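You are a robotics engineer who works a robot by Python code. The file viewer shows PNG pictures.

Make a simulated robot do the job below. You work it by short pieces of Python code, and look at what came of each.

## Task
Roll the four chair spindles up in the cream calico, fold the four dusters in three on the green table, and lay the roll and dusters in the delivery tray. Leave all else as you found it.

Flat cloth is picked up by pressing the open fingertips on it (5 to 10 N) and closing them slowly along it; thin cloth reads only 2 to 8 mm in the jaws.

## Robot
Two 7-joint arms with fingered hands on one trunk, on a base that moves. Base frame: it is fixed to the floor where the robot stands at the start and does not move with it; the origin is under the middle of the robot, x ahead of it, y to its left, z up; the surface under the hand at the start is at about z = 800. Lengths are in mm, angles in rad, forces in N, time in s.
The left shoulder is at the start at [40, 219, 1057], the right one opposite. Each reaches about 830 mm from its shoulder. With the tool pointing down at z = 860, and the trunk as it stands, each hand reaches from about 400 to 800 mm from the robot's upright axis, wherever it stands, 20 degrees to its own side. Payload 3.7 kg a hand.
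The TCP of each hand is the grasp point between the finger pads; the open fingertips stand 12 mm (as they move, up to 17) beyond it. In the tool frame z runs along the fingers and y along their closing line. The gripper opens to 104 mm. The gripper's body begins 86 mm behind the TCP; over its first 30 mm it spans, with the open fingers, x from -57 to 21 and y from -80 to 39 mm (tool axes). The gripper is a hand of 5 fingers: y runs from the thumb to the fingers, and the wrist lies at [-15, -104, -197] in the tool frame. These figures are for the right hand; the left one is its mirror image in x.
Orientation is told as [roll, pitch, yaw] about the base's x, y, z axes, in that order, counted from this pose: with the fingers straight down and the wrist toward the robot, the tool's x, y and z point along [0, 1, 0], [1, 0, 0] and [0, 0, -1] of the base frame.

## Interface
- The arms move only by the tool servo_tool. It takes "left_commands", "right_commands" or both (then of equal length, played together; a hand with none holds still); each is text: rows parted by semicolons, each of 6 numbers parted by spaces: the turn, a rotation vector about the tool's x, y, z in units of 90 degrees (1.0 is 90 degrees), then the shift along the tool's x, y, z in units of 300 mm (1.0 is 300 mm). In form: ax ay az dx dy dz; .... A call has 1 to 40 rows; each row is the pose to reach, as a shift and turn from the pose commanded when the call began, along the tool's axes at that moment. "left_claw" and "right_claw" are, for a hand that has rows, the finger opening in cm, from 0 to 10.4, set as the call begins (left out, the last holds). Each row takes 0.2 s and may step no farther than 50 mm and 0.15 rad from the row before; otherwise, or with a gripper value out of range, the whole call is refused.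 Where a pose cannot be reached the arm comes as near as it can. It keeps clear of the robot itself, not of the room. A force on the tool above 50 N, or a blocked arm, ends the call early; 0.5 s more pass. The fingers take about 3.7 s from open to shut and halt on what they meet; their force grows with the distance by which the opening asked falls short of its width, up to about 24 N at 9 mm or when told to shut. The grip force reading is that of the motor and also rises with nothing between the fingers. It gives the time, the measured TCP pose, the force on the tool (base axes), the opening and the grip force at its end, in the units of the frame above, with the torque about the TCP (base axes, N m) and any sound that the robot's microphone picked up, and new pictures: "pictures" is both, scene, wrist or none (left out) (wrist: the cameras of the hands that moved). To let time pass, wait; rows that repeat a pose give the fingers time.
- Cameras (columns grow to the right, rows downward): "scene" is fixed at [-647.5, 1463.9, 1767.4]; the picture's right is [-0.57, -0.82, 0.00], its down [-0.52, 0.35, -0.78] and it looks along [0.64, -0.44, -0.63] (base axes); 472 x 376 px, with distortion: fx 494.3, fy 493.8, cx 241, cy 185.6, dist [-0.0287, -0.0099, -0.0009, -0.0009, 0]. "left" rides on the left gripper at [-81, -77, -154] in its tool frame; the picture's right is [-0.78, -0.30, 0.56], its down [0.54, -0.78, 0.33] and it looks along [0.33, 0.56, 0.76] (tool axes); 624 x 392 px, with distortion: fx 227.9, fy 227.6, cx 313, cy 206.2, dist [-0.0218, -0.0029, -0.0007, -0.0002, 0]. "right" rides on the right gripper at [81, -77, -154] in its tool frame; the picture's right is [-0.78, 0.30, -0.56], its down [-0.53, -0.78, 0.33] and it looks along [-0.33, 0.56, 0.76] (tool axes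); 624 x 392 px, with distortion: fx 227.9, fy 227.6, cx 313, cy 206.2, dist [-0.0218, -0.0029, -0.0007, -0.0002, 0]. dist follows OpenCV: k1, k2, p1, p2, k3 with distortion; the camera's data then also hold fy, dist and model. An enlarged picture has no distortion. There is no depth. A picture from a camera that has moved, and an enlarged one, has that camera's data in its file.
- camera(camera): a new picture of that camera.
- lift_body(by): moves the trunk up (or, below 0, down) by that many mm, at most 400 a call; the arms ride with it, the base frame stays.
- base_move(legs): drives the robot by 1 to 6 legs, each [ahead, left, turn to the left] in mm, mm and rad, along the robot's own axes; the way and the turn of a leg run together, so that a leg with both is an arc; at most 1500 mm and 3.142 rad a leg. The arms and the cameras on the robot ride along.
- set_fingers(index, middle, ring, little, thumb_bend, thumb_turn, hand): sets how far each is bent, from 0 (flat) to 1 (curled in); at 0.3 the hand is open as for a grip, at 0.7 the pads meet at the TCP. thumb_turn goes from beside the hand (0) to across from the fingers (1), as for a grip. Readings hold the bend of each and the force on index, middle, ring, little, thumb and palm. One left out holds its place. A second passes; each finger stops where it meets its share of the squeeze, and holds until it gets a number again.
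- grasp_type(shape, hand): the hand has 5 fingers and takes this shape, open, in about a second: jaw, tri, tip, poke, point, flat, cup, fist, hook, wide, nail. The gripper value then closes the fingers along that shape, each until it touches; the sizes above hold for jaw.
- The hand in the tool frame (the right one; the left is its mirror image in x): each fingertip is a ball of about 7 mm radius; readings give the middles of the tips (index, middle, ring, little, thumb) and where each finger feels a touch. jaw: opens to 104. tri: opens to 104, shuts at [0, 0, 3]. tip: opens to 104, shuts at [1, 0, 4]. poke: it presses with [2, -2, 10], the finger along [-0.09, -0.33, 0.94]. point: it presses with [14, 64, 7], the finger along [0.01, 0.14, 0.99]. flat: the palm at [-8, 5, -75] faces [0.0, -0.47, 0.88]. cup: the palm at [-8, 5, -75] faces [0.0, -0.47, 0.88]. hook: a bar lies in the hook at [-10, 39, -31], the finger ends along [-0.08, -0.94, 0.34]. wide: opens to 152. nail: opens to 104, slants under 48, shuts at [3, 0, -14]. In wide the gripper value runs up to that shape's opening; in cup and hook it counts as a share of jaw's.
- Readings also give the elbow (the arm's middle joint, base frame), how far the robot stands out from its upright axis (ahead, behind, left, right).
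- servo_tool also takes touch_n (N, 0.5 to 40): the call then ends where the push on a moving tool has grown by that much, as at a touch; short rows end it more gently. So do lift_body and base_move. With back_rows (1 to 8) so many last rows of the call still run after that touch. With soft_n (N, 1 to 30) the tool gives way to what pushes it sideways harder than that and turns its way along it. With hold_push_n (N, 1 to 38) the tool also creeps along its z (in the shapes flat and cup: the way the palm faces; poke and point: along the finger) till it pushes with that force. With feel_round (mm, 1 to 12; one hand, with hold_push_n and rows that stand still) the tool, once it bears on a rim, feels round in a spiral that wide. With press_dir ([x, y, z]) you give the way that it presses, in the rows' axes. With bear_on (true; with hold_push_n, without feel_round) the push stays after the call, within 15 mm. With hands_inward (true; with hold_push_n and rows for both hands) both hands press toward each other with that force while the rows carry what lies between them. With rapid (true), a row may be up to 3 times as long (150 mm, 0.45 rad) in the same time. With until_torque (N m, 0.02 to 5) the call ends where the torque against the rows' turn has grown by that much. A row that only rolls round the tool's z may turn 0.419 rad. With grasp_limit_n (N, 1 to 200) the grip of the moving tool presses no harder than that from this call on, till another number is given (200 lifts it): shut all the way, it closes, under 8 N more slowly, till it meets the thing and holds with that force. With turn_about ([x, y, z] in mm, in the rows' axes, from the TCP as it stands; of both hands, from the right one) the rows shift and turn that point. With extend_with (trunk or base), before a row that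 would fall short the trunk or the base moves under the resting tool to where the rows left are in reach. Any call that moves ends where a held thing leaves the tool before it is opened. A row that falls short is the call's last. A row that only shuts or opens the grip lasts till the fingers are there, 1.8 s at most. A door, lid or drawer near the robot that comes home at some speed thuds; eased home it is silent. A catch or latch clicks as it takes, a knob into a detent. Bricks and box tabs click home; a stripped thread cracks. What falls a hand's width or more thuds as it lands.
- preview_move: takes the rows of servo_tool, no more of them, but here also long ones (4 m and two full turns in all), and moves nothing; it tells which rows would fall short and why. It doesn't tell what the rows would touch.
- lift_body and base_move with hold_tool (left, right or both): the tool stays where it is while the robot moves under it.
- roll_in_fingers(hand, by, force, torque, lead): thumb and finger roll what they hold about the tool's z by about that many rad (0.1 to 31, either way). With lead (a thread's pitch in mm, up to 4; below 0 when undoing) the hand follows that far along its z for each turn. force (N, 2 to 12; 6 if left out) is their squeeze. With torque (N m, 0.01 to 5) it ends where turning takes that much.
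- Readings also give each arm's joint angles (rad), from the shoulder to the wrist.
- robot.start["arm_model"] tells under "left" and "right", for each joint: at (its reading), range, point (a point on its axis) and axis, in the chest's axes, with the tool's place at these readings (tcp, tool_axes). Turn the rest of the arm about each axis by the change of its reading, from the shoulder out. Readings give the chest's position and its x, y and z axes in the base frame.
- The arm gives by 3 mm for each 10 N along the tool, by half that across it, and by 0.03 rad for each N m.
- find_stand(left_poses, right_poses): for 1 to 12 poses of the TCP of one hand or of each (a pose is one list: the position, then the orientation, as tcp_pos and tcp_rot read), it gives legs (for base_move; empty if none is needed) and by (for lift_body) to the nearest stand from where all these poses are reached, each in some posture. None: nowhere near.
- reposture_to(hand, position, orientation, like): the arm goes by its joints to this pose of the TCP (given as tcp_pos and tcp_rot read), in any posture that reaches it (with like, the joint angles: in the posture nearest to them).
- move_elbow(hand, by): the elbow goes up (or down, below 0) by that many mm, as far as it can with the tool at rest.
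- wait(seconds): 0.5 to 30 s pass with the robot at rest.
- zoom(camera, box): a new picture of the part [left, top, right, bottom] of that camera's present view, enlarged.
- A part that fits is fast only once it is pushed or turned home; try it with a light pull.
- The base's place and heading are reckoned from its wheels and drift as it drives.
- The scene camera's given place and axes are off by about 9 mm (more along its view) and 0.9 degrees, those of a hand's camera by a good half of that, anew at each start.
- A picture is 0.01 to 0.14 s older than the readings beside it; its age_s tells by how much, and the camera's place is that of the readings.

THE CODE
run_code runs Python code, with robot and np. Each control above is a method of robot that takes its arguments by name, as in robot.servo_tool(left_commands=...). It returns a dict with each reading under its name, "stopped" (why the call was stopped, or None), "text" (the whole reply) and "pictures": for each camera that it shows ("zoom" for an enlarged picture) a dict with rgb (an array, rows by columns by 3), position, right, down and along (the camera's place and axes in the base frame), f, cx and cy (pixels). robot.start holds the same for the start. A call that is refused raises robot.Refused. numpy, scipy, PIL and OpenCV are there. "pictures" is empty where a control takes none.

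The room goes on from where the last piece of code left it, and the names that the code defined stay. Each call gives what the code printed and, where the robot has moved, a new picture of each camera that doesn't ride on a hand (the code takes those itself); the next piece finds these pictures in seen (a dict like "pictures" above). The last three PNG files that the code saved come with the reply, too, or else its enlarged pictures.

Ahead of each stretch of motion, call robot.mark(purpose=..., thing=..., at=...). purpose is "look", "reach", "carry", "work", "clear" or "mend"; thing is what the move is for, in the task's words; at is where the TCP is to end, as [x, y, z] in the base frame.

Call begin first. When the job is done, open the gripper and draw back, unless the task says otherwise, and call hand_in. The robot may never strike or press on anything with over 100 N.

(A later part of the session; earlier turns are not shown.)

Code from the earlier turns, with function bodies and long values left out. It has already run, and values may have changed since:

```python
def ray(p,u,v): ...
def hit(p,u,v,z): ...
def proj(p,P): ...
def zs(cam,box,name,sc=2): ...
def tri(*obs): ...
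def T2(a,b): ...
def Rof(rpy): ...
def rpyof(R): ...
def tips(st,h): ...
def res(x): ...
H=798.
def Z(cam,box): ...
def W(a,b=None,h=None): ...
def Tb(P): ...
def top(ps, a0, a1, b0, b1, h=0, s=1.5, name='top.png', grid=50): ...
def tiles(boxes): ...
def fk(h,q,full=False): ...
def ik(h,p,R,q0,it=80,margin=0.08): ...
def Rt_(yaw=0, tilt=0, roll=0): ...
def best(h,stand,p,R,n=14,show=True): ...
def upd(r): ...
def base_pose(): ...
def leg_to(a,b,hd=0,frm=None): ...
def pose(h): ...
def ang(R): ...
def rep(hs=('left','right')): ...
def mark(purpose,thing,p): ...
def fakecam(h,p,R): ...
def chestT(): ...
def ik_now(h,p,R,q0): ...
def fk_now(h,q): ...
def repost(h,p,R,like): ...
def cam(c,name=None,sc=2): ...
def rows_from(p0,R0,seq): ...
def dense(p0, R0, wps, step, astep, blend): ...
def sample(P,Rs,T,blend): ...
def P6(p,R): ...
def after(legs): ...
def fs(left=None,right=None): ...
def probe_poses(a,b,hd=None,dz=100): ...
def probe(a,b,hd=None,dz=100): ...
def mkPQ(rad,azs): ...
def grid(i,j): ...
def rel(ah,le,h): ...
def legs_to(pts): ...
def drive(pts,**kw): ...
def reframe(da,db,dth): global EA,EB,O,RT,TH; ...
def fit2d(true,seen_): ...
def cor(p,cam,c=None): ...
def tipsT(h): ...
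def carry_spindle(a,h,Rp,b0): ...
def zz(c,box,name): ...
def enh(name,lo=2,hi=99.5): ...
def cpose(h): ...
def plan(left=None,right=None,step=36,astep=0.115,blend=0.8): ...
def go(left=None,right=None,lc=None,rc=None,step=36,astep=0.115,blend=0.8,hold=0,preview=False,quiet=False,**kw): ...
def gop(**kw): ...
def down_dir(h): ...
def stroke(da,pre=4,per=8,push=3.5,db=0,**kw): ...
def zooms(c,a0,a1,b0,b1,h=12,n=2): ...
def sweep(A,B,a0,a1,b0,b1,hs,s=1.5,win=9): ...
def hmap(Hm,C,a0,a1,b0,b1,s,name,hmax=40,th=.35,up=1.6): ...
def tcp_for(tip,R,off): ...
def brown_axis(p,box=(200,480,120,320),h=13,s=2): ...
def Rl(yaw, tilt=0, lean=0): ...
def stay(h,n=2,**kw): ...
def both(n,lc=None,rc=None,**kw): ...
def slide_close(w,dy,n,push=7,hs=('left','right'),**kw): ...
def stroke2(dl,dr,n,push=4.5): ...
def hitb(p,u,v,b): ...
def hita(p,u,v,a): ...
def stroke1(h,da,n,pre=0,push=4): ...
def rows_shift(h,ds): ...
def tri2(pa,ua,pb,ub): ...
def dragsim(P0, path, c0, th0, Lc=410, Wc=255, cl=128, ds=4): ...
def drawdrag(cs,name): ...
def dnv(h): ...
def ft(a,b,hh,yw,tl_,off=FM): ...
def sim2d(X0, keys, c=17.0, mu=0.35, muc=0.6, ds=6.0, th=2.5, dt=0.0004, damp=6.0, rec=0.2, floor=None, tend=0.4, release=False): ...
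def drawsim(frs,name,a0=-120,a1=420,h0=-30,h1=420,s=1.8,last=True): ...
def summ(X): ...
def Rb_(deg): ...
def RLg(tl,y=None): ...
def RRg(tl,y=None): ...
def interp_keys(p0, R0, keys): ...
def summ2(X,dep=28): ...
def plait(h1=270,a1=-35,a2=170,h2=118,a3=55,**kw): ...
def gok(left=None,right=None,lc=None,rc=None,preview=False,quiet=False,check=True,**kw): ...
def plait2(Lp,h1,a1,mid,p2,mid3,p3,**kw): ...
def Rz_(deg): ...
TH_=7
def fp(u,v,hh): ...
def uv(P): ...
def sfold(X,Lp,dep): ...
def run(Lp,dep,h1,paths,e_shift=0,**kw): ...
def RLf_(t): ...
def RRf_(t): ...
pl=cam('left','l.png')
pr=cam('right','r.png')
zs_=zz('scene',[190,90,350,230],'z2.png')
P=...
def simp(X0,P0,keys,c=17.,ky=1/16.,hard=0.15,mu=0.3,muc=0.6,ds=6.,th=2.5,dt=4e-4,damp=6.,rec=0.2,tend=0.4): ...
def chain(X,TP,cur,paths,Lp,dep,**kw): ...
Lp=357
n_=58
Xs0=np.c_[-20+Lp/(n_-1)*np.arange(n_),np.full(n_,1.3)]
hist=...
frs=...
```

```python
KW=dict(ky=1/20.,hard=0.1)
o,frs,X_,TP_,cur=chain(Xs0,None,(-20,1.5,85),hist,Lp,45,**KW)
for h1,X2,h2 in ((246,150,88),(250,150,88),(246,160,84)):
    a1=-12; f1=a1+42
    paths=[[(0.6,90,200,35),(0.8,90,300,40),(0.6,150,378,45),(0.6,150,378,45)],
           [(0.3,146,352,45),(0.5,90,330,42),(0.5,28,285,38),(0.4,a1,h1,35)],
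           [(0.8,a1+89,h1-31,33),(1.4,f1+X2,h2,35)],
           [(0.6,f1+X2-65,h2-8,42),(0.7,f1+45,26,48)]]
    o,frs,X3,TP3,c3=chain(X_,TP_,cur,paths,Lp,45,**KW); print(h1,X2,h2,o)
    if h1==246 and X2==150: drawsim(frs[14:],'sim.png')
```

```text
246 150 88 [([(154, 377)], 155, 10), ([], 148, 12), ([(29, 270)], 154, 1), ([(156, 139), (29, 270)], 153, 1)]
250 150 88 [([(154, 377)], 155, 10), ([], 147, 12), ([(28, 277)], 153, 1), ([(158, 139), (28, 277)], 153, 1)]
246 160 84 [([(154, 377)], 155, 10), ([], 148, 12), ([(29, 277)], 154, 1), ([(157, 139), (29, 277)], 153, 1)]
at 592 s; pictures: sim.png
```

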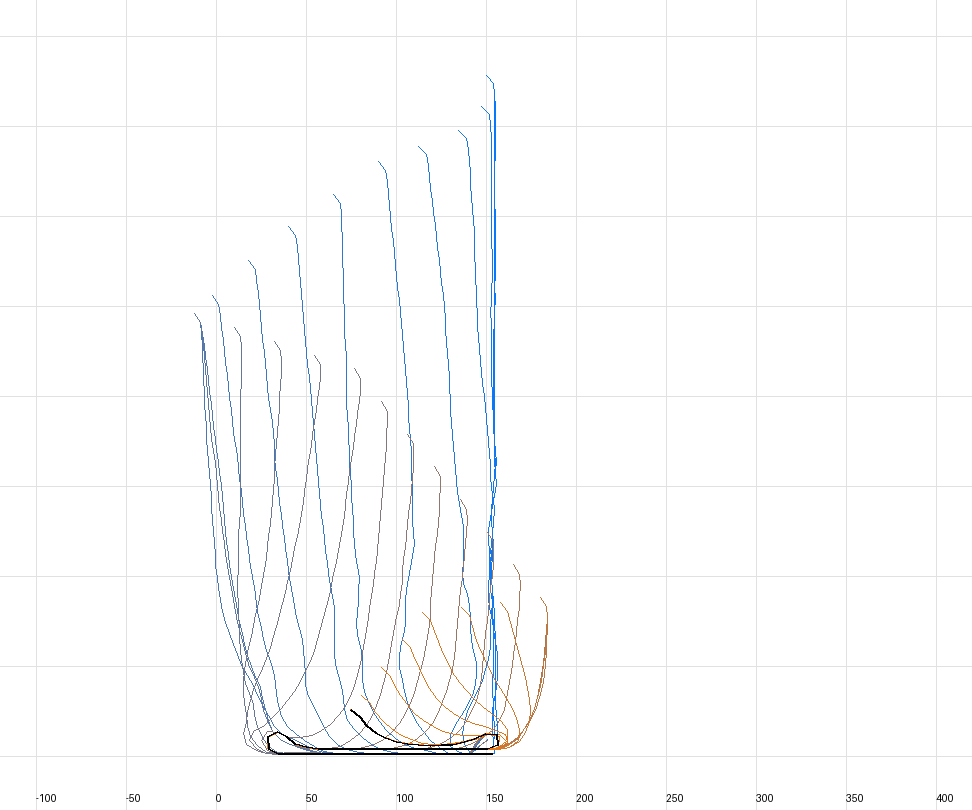

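```python
mark('mend','orange duster: lay the first third anew',[-10,165,245])
BC=166; HW=88; DL=-6; DR=6
def pair(keys,yaw=0,bc=None):
    bc=BC if bc is None else bc
    L_=[(n,(a,bc+HW,hh+DL),RLg(tl)) for n,a,hh,tl in keys]; R__=[(n,(a,bc-HW,hh+DR),RRg(tl)) for n,a,hh,tl in keys]
    return dict(left=L_,right=R__)
k1=dict(left=[(3,fp(-40,88,190),RLf_(35)),(3,(95,262,290),Rz_(3)@RLg(42)),(3,(152,BC+HW,366),RLg(48)),(2,(152,BC+HW,366),RLg(48))],
        right=[(3,fp(-40,-88,200),RRf_(35)),(3,(105,86,302),Rz_(3)@RRg(42)),(3,(152,BC-HW,378),RRg(48)),(2,(152,BC-HW,378),RRg(48))])
r=gok(**k1)
pl=cam('left','l.png'); pr=cam('right','r.png')
zs_=zz('scene',[160,30,350,230],'z2.png')
```

```text
11 rows ['every row is in reach']
t 594.3 stopped None base [-424.3  439.6   -8.7] chest 1052.9
  left [152.  255.  365.9] [ -3.6  48.5 -27.3] F [-0.2 -0.8  1.5] w 0.0 gf 11.7 ff [0.0, 0.0, 0.0, 0.1, 0.0, 0.0] q [ 1.56  0.14 -1.08  1.63  0.22 -1.26  1.36]
  right [153.2  77.5 377.6] [ 1.1 47.9  7.3] F [-0.4 -0.3  1.2] w 0.0 gf 6.0 ff [0.0, 0.0, 0.0, 0.0, 0.1, 0.1] q [ 1.23  0.73 -0.35  1.66  0.89 -1.09  0.29]
at 596 s; pictures: scene, l.png, r.png, z2.png
```

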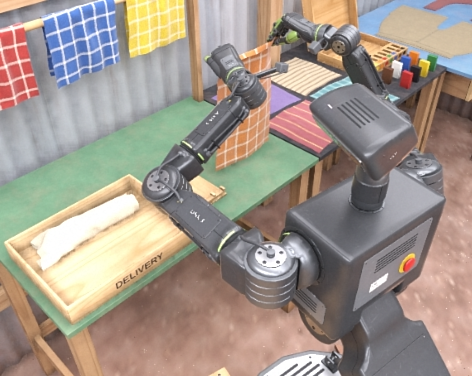

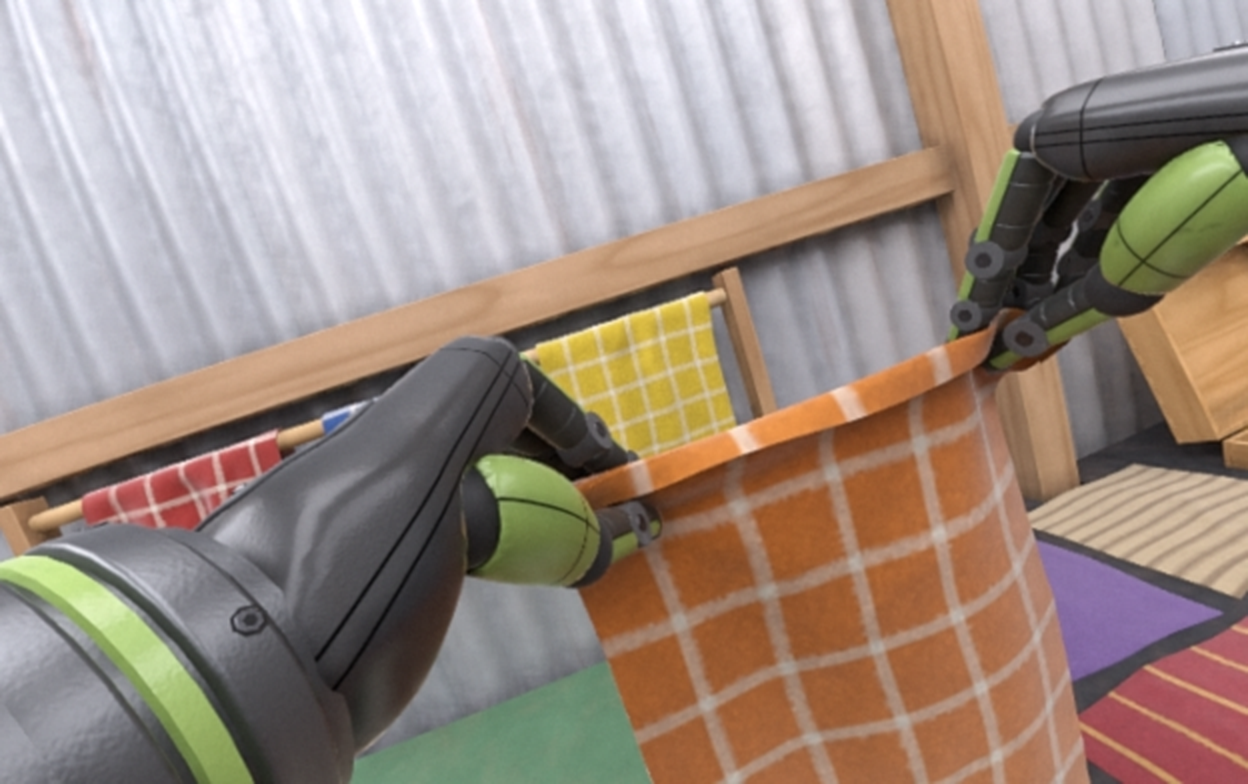

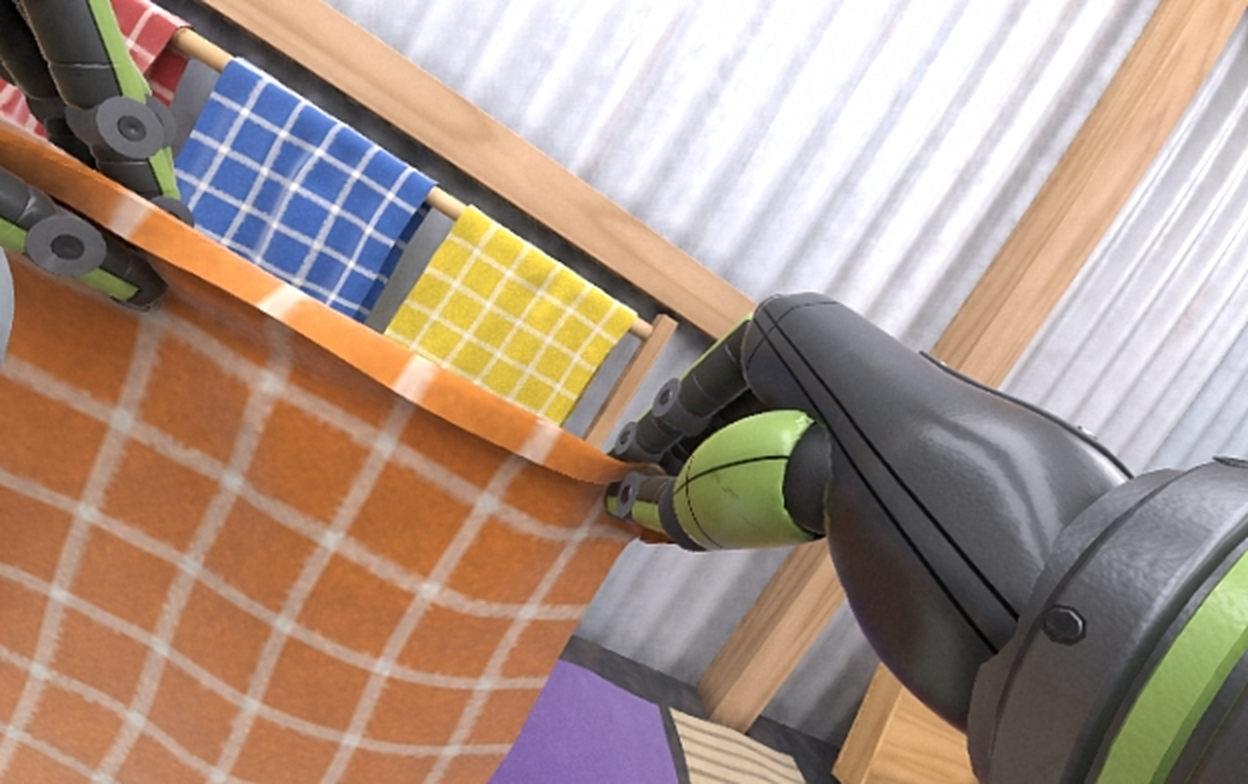

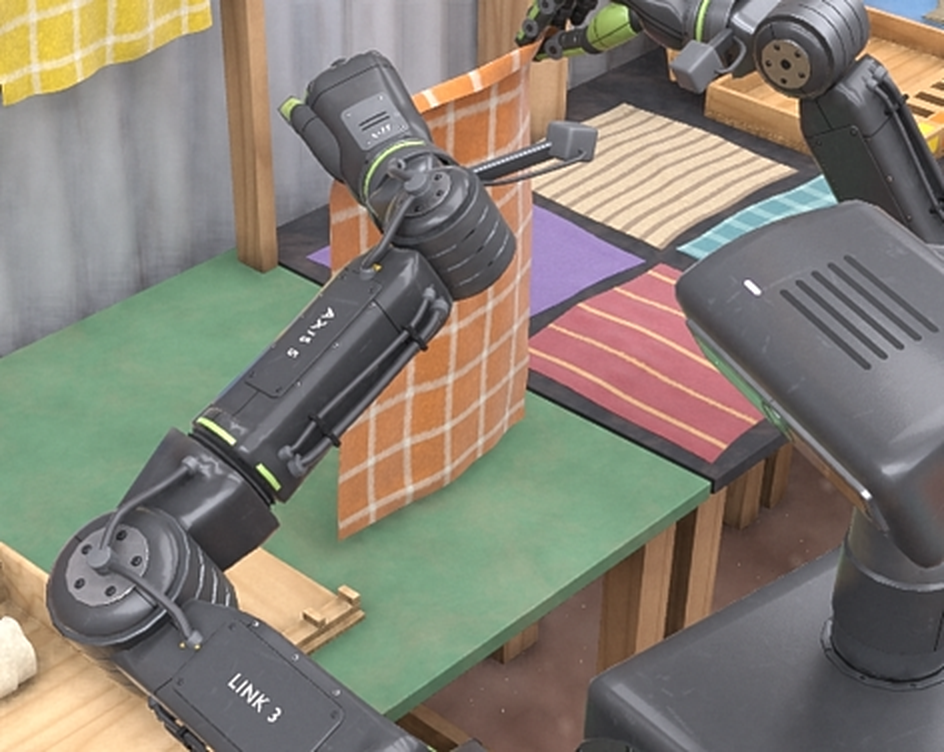

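```python
for nm,(u,v),bb in [('L',(339,541),293),('M',(440,490),166),('R',(524,417),42)]:
    print(nm,np.round(hita(zs_,u/2,v/2,158)),np.round(hitb(zs_,u/2,v/2,bb)))
mark('work','orange duster: fold in three',[-10,165,245])
r=gok(**pair([(2,147,348,48),(3,92,326,44),(3,30,283,39),(2,-10,245,35)]))
pl=cam('left','l.png'); pr=cam('right','r.png')
zs_=zz('scene',[190,90,350,230],'z2.png')
```

```text
L [158. 302.  19.] [168. 293.   8.]
M [158. 180.   6.] [171. 166.  -8.]
R [158.  70.  28.] [181.  42.   4.]
10 rows ['every row is in reach']
t 599.2 stopped None base [-424.2  439.6   -8.7] chest 1053.4
  left [ -9.8 253.9 238.6] [ -2.9  35.6 -28.1] F [-0.1 -0.3  1.5] w 0.0 gf 12.1 ff [0.0, 0.1, 0.1, 0.0, 0.0, 0.0] q [ 1.35  0.05 -1.2   2.12  0.14 -1.81  1.59]
  right [ -9.5  78.  250.7] [ 1.1 35.   7.6] F [-0.5 -0.4  0.9] w 0.0 gf 5.5 ff [0.0, 0.0, 0.1, 0.0, 0.0, 0.0] q [ 0.49  1.13  0.13  2.25  1.12 -1.17  0.52]
at 600 s; pictures: scene, l.png, r.png, z2.png
```

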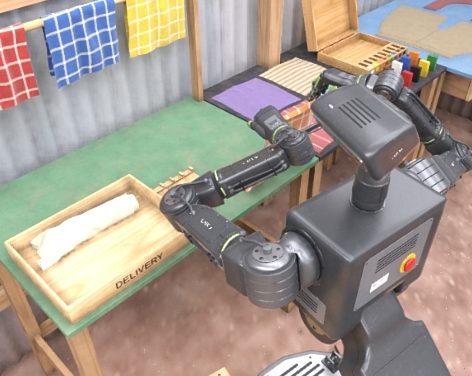

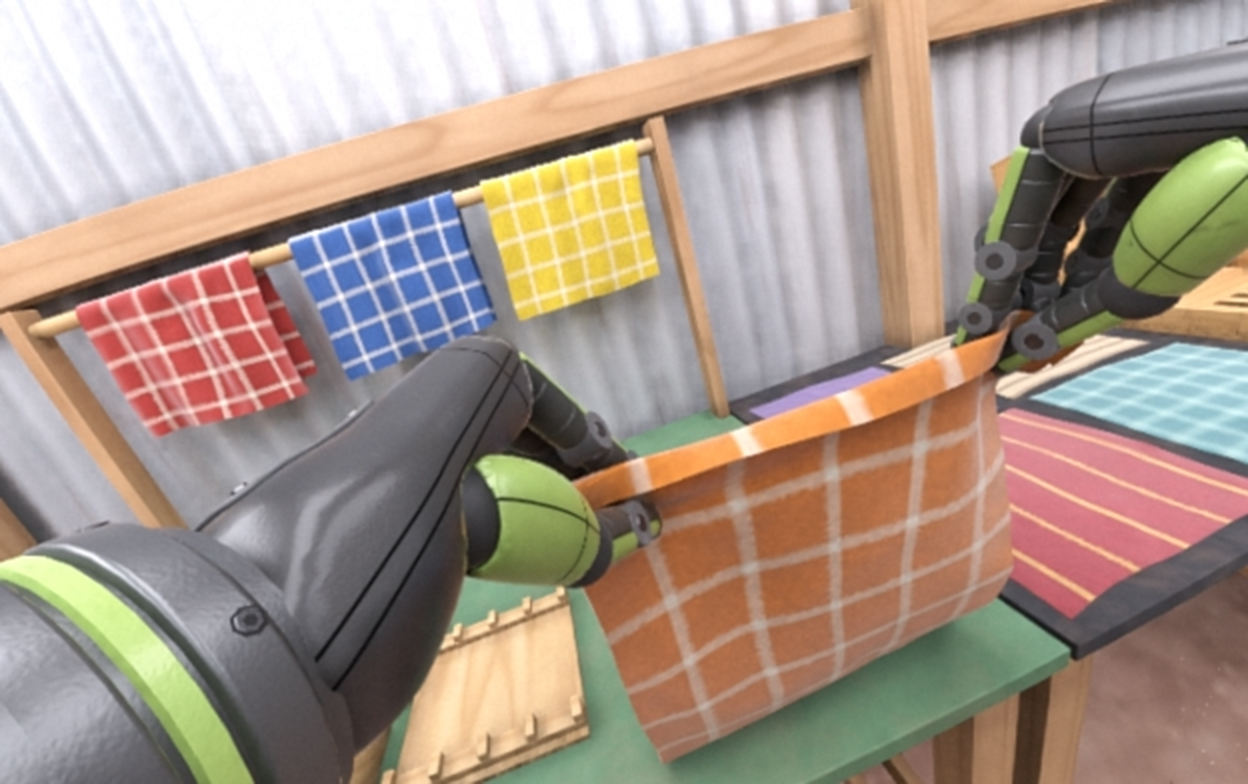

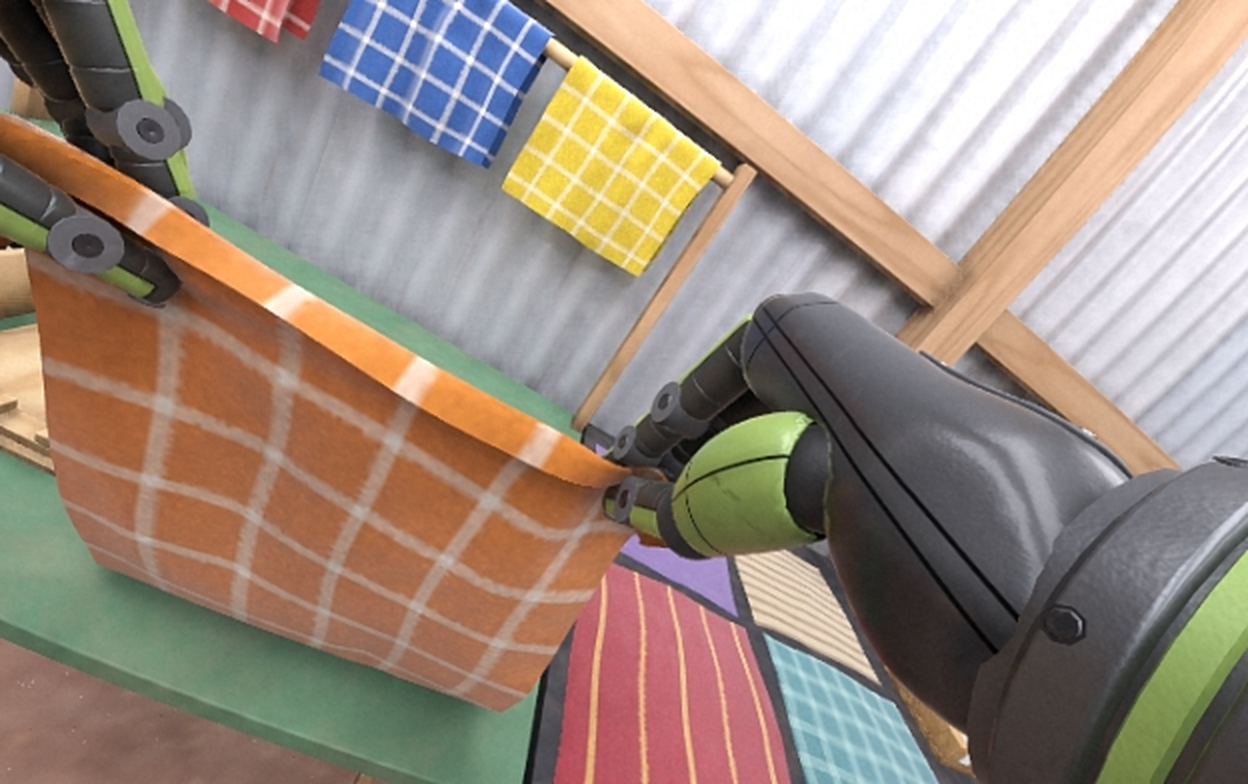

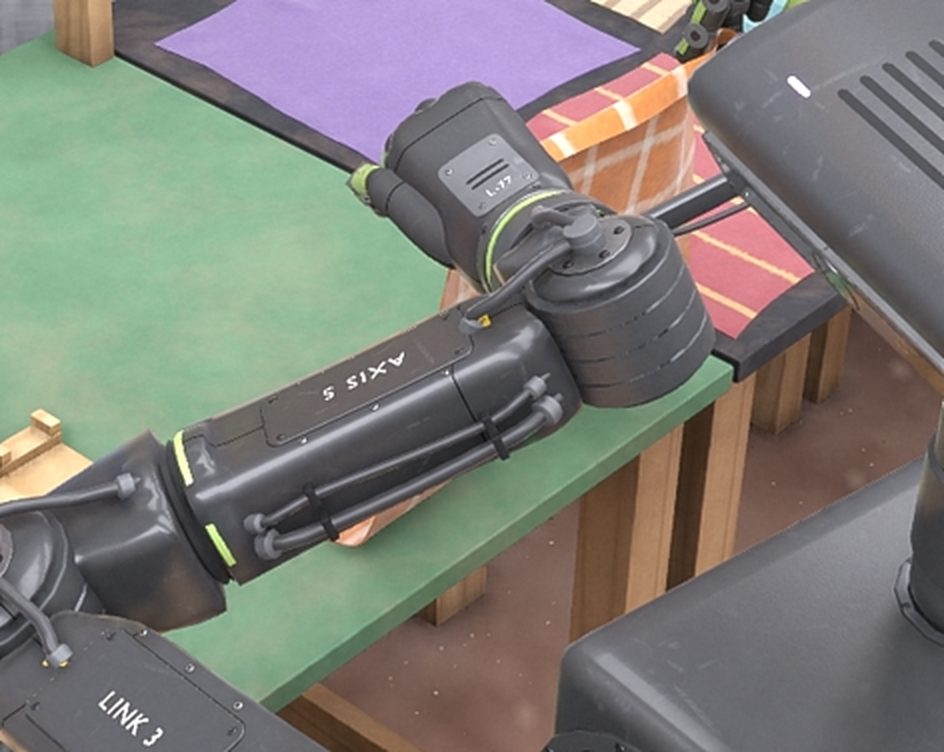

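```python
sl=[np.round(Tb(hit(pl,u/2,v/2,H+12))).tolist() for u,v in [(668,763),(785,708),(905,645),(1000,595)]]
sr=[np.round(Tb(hit(pr,u/2,v/2,H+12))).tolist() for u,v in [(98,562),(240,622),(385,672),(500,711)]]
print(sl,sr)
```

```text
[[39.0, 285.0, 12.0], [40.0, 196.0, 12.0], [44.0, 95.0, 12.0], [47.0, 7.0, 12.0]] [[35.0, 296.0, 12.0], [35.0, 211.0, 12.0], [40.0, 118.0, 12.0], [44.0, 34.0, 12.0]]
at 600 s; pictures: none, as the robot has not moved
```

```python
r=gok(**pair([(3,61,214,33),(7,172,88,35)]))
pl=cam('left','l.png'); pr=cam('right','r.png')
zs_=zz('scene',[190,90,350,230],'z2.png')
```

```text
10 rows ['every row is in reach']
t 602.5 stopped None base [-424.3  439.6   -8.7] chest 1052.3
  left [171.6 254.4  81.1] [ -3.1  35.2 -28.2] F [-0.5 -0.3  1.2] w 0.0 gf 11.8 ff [0.0, 0.1, 0.0, 0.0, 0.0, 0.1] q [ 1.13  0.22 -1.32  1.57 -0.08 -1.03  1.66]
  right [172.   78.6  93.1] [ 1.  34.7  7.6] F [-0.4 -0.5  1.1] w 0.0 gf 5.7 ff [0.0, 0.1, 0.1, 0.0, 0.0, 0.0] q [ 0.67  0.72 -0.37  1.66  0.78 -0.77  0.23]
at 603 s; pictures: scene, l.png, r.png, z2.png
```

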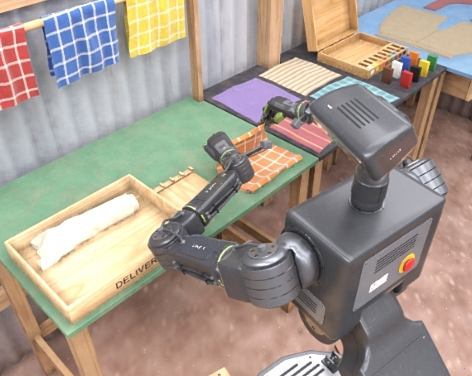

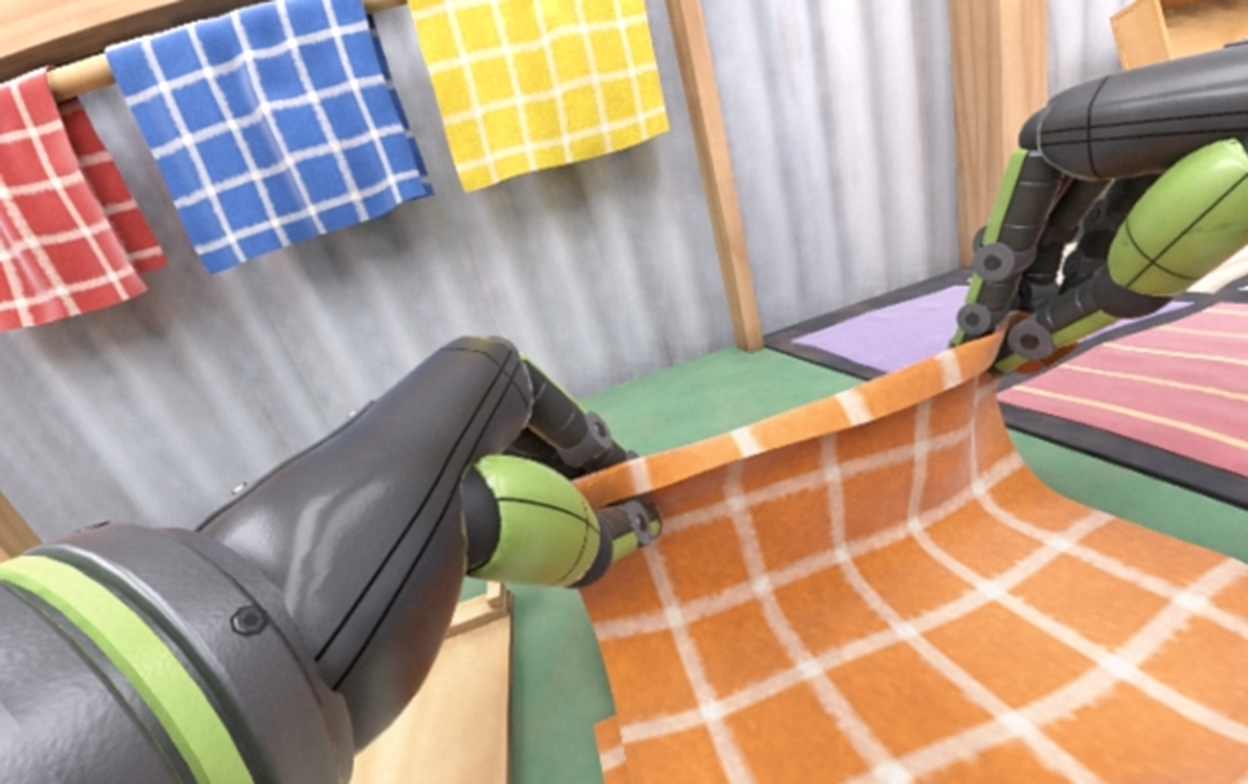

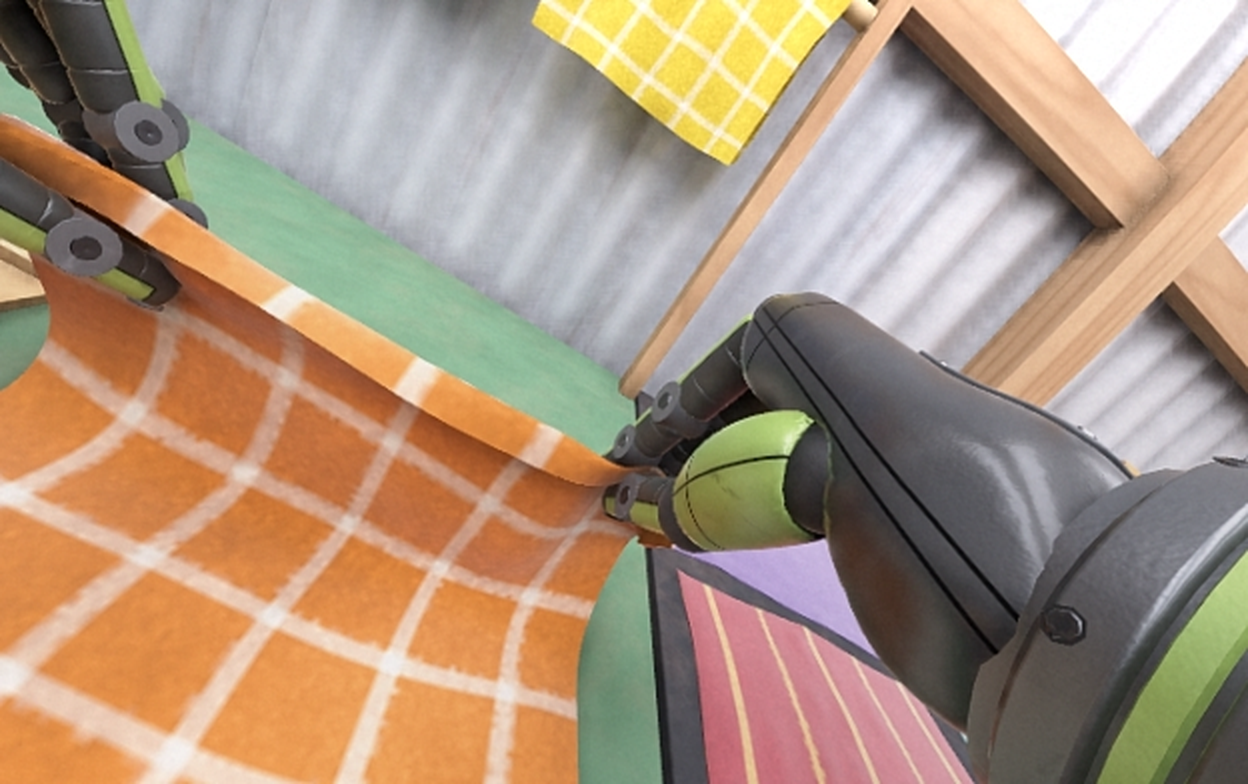

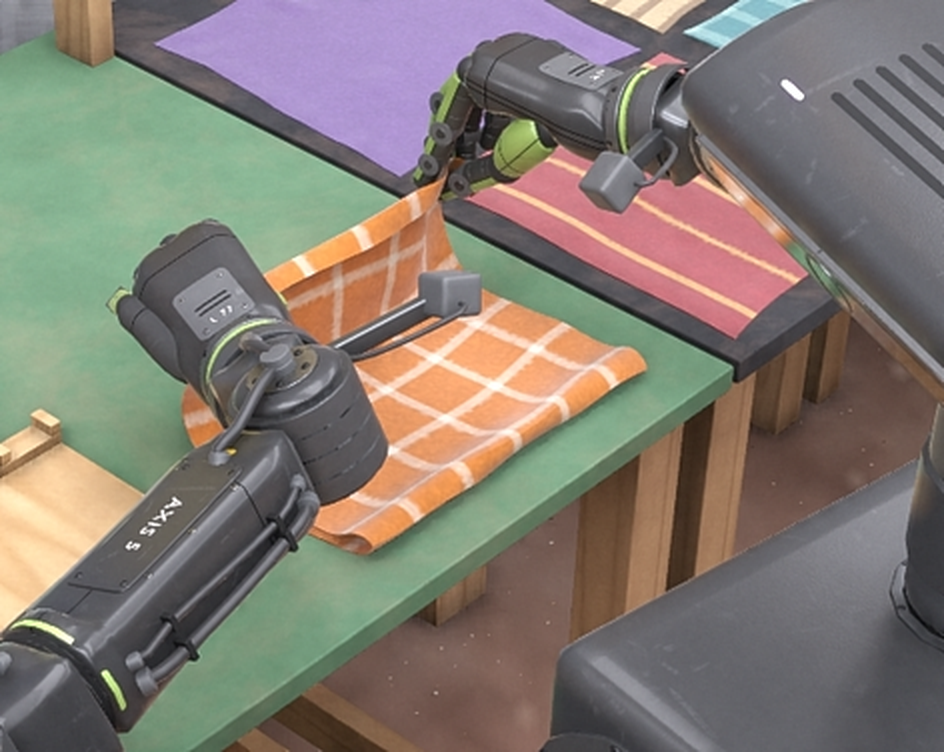

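```python
for nm,(u,v),hh in [('foldL',(372,548),8),('foldM',(520,448),8),('foldR',(645,368),8)]:
    print(nm,np.round(Tb(hit(zs_,u/2,v/2,H+hh))))
print('bottom L corner',np.round(Tb(hit(pl,594/2,725/2,H+2))))
for nm,a_,b_ in [('c3s2',(760,587),(245,472)),('c3s4',(915,527),(441,569)),('c4s1',(712,711),(10,492)),('c4s2',(808,666),(147,555)),('c4s3',(903,630),(272,615)),('c4s4',(988,589),(392,663)),('c4s5',(1058,543),(505,694)),('c5s3',(1010,719),(175,755))]:
    P,e=tri2(pl,a_,pr,b_); print(nm,P,e)
RailL3=[Z('left',[0,20,110,180]),Z('left',[45,0,230,150]),Z('left',[195,0,350,110])]
```

```text
foldL [ 35. 290.   8.]
foldM [ 34. 163.   8.]
foldR [30. 50.  8.]
bottom L corner [150. 300.   2.]
c3s2 [168. 210.  18.] 0.4
c3s4 [171. 125.  12.] 1.3
c4s1 [128. 253.  10.] 0.9
c4s2 [130. 211.   8.] 1.5
c4s3 [130. 169.   5.] 0.8
c4s4 [131. 125.   3.] 0.7
c4s5 [138.  79.   1.] 0.6
c5s3 [ 87. 165.   3.] 2.8
at 603 s; pictures: 1372_zoom.png, 1373_zoom.png, 1374_zoom.png
```

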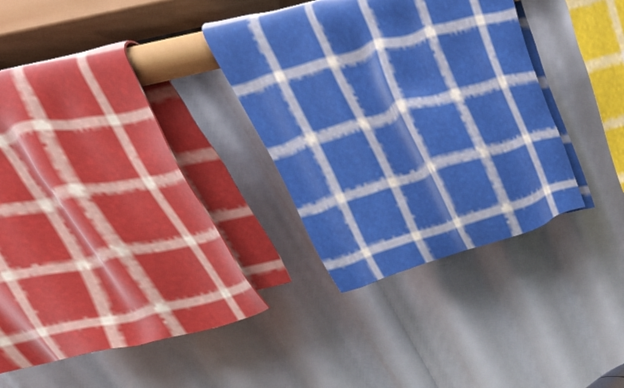

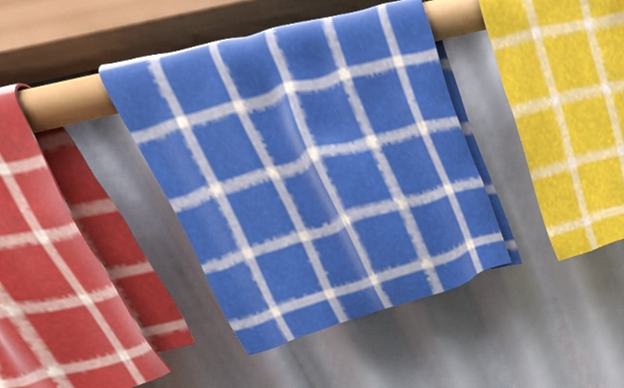

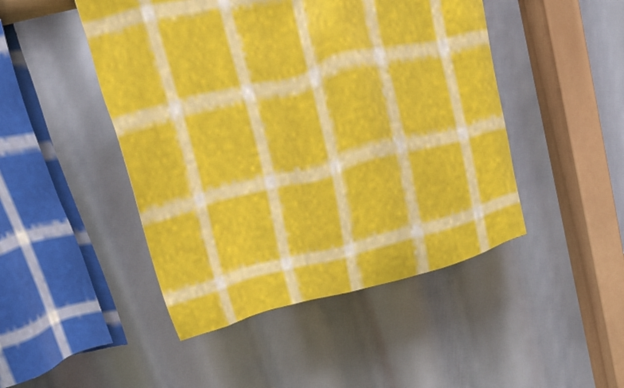

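```python
r=gok(left=[(3,(130,BC+HW+1,68),RLg(40)),(4,(94,BC+HW+2,31),RLg(47))],right=[(3,(122,BC-HW+1,76),RRg(40)),(4,(82,BC-HW+2,31),RRg(47))])
print(np.round(tipsT('left'),1)); print(np.round(tipsT('right'),1))
pl=cam('left','l.png'); pr=cam('right','r.png')
zs_=zz('scene',[190,90,350,230],'z2.png')
```

```text
7 rows ['every row is in reach']
t 604.6 stopped None base [-424.2  439.6   -8.7] chest 1053.0
  left [ 93.9 255.8  31.1] [ -3.3  47.6 -27.6] F [-0.2 -0.5  1.9] w 0.0 gf 12.4 ff [0.1, 0.1, 0.0, 0.1, 0.1, 0.0] q [ 0.92  0.23 -1.48  1.73 -0.58 -1.18  1.84]
  right [81.8 80.  30.8] [ 0.7 46.8  7.7] F [-0.1 -0.7  1.4] w 0.0 gf 5.4 ff [0.0, 0.0, 0.0, 0.0, 0.1, 0.0] q [ 0.09  0.76 -0.13  1.92  0.6  -0.36  0.29]
[[ 97.3 249.6  32.7]
 [101.5 262.7  26.6]
 [103.4 279.8  22.6]
 [117.4 297.4  41.4]
 [ 91.  254.4  24.2]]
[[85.1 88.1 31. ]
 [88.4 68.5 28.4]
 [84.7 52.3 28.2]
 [78.8 35.5 36.6]
 [79.7 79.7 22.8]]
at 605 s; pictures: scene, l.png, r.png, z2.png
```

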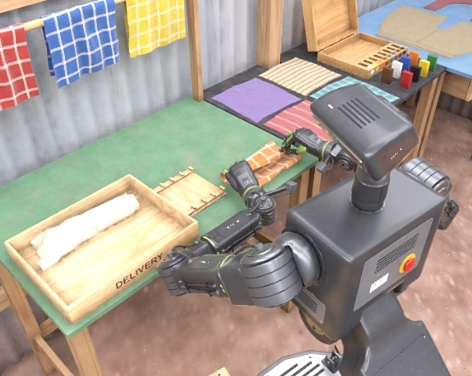

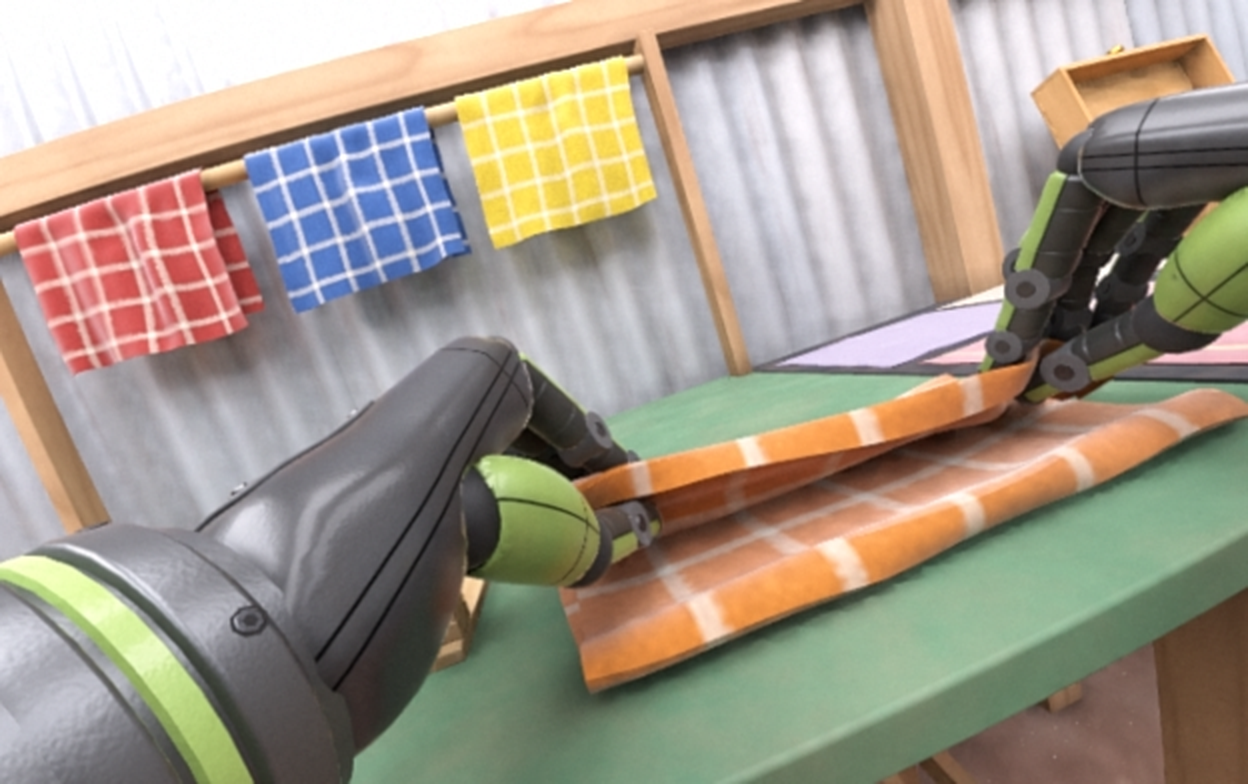

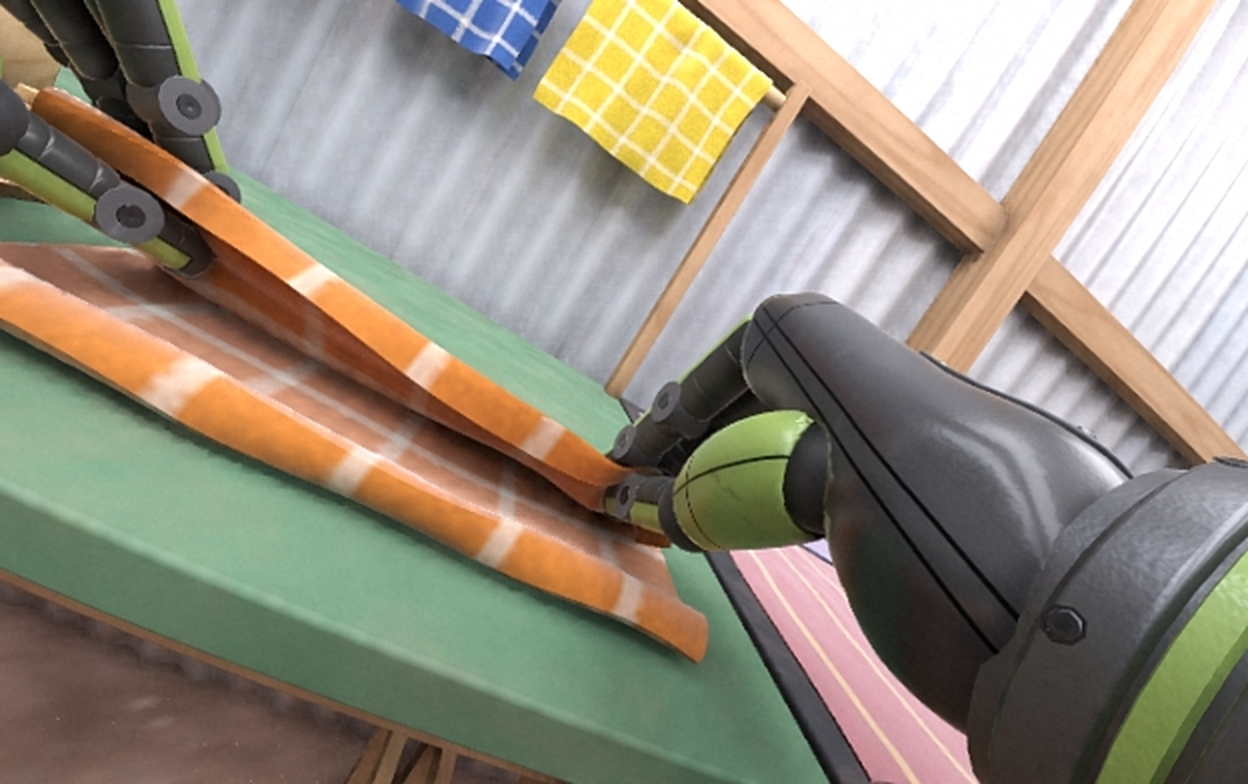

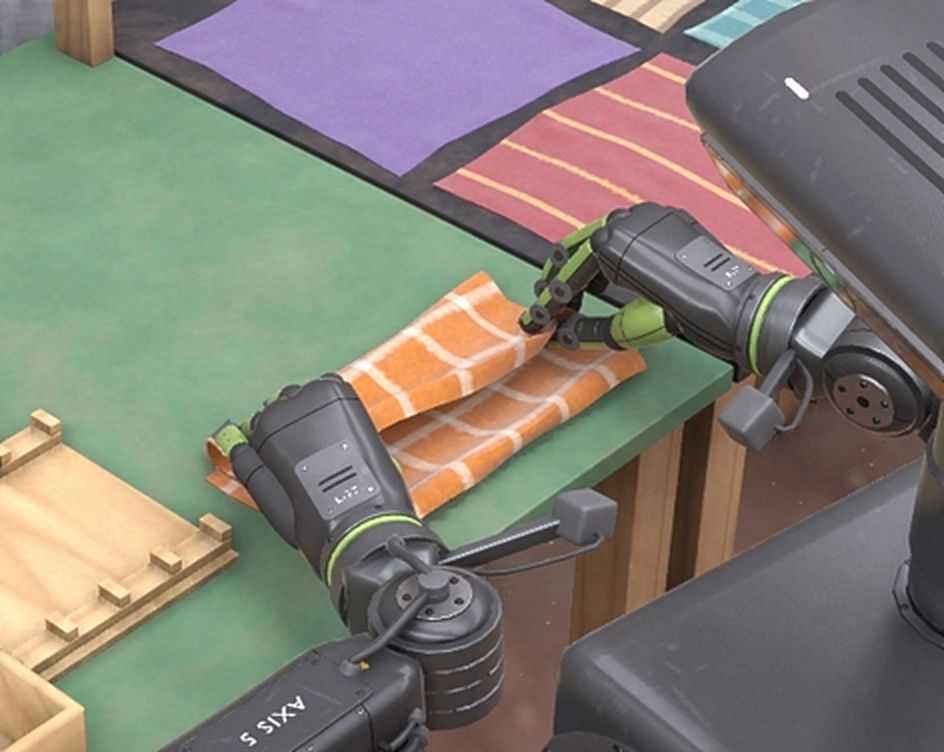

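```python
for nm,a_,b_ in [('s2',(755,464),(310,298)),('s3',(875,442),(425,386)),('s4',(972,415),(535,458))]:
    print(nm,tri2(pl,a_,pr,b_))
mark('clear','orange duster',[0,168,55])
r=gok(left=[(3,(96,256,38),RLg(47)),(6,(35,262,58),Rt_(-22,46)),(4,(5,262,55),Rt_(-22,45))],
      right=[(3,(85,80,38),RRg(47)),(6,(28,76,58),Rt_(4,46)),(4,(0,74,55),Rt_(4,45))],lc=104,rc=104)
pl=cam('left','l.png'); pr=cam('right','r.png')
zs_=zz('scene',[210,125,320,215],'z2.png')
```

```text
s2 (array([ 72., 208.,  37.]), 1.6)
s3 (array([ 66., 164.,  31.]), 2.7)
s4 (array([ 68., 120.,  26.]), 3.3)
13 rows ['every row is in reach']
t 607.8 stopped None base [-424.2  439.6   -8.7] chest 1052.8
  left [  5.5 261.6  55.2] [-21.9  45.1   0.1] F [0.4 0.  1.7] w 102.6 gf 0.0 ff [0.0, 0.0, 0.0, 0.0, 0.0, 0.0] q [ 0.99  0.12 -1.56  1.99 -0.42 -1.61  1.4 ]
  right [ 0.5 74.  55. ] [ 3.8 44.9  0.3] F [-0.3 -0.6  1.4] w 97.1 gf 0.0 ff [0.1, 0.0, 0.0, 0.0, 0.0, 0.0] q [-0.24  0.81  0.16  2.23  0.53 -0.49  0.34]
at 610 s; pictures: scene, l.png, r.png, z2.png
```

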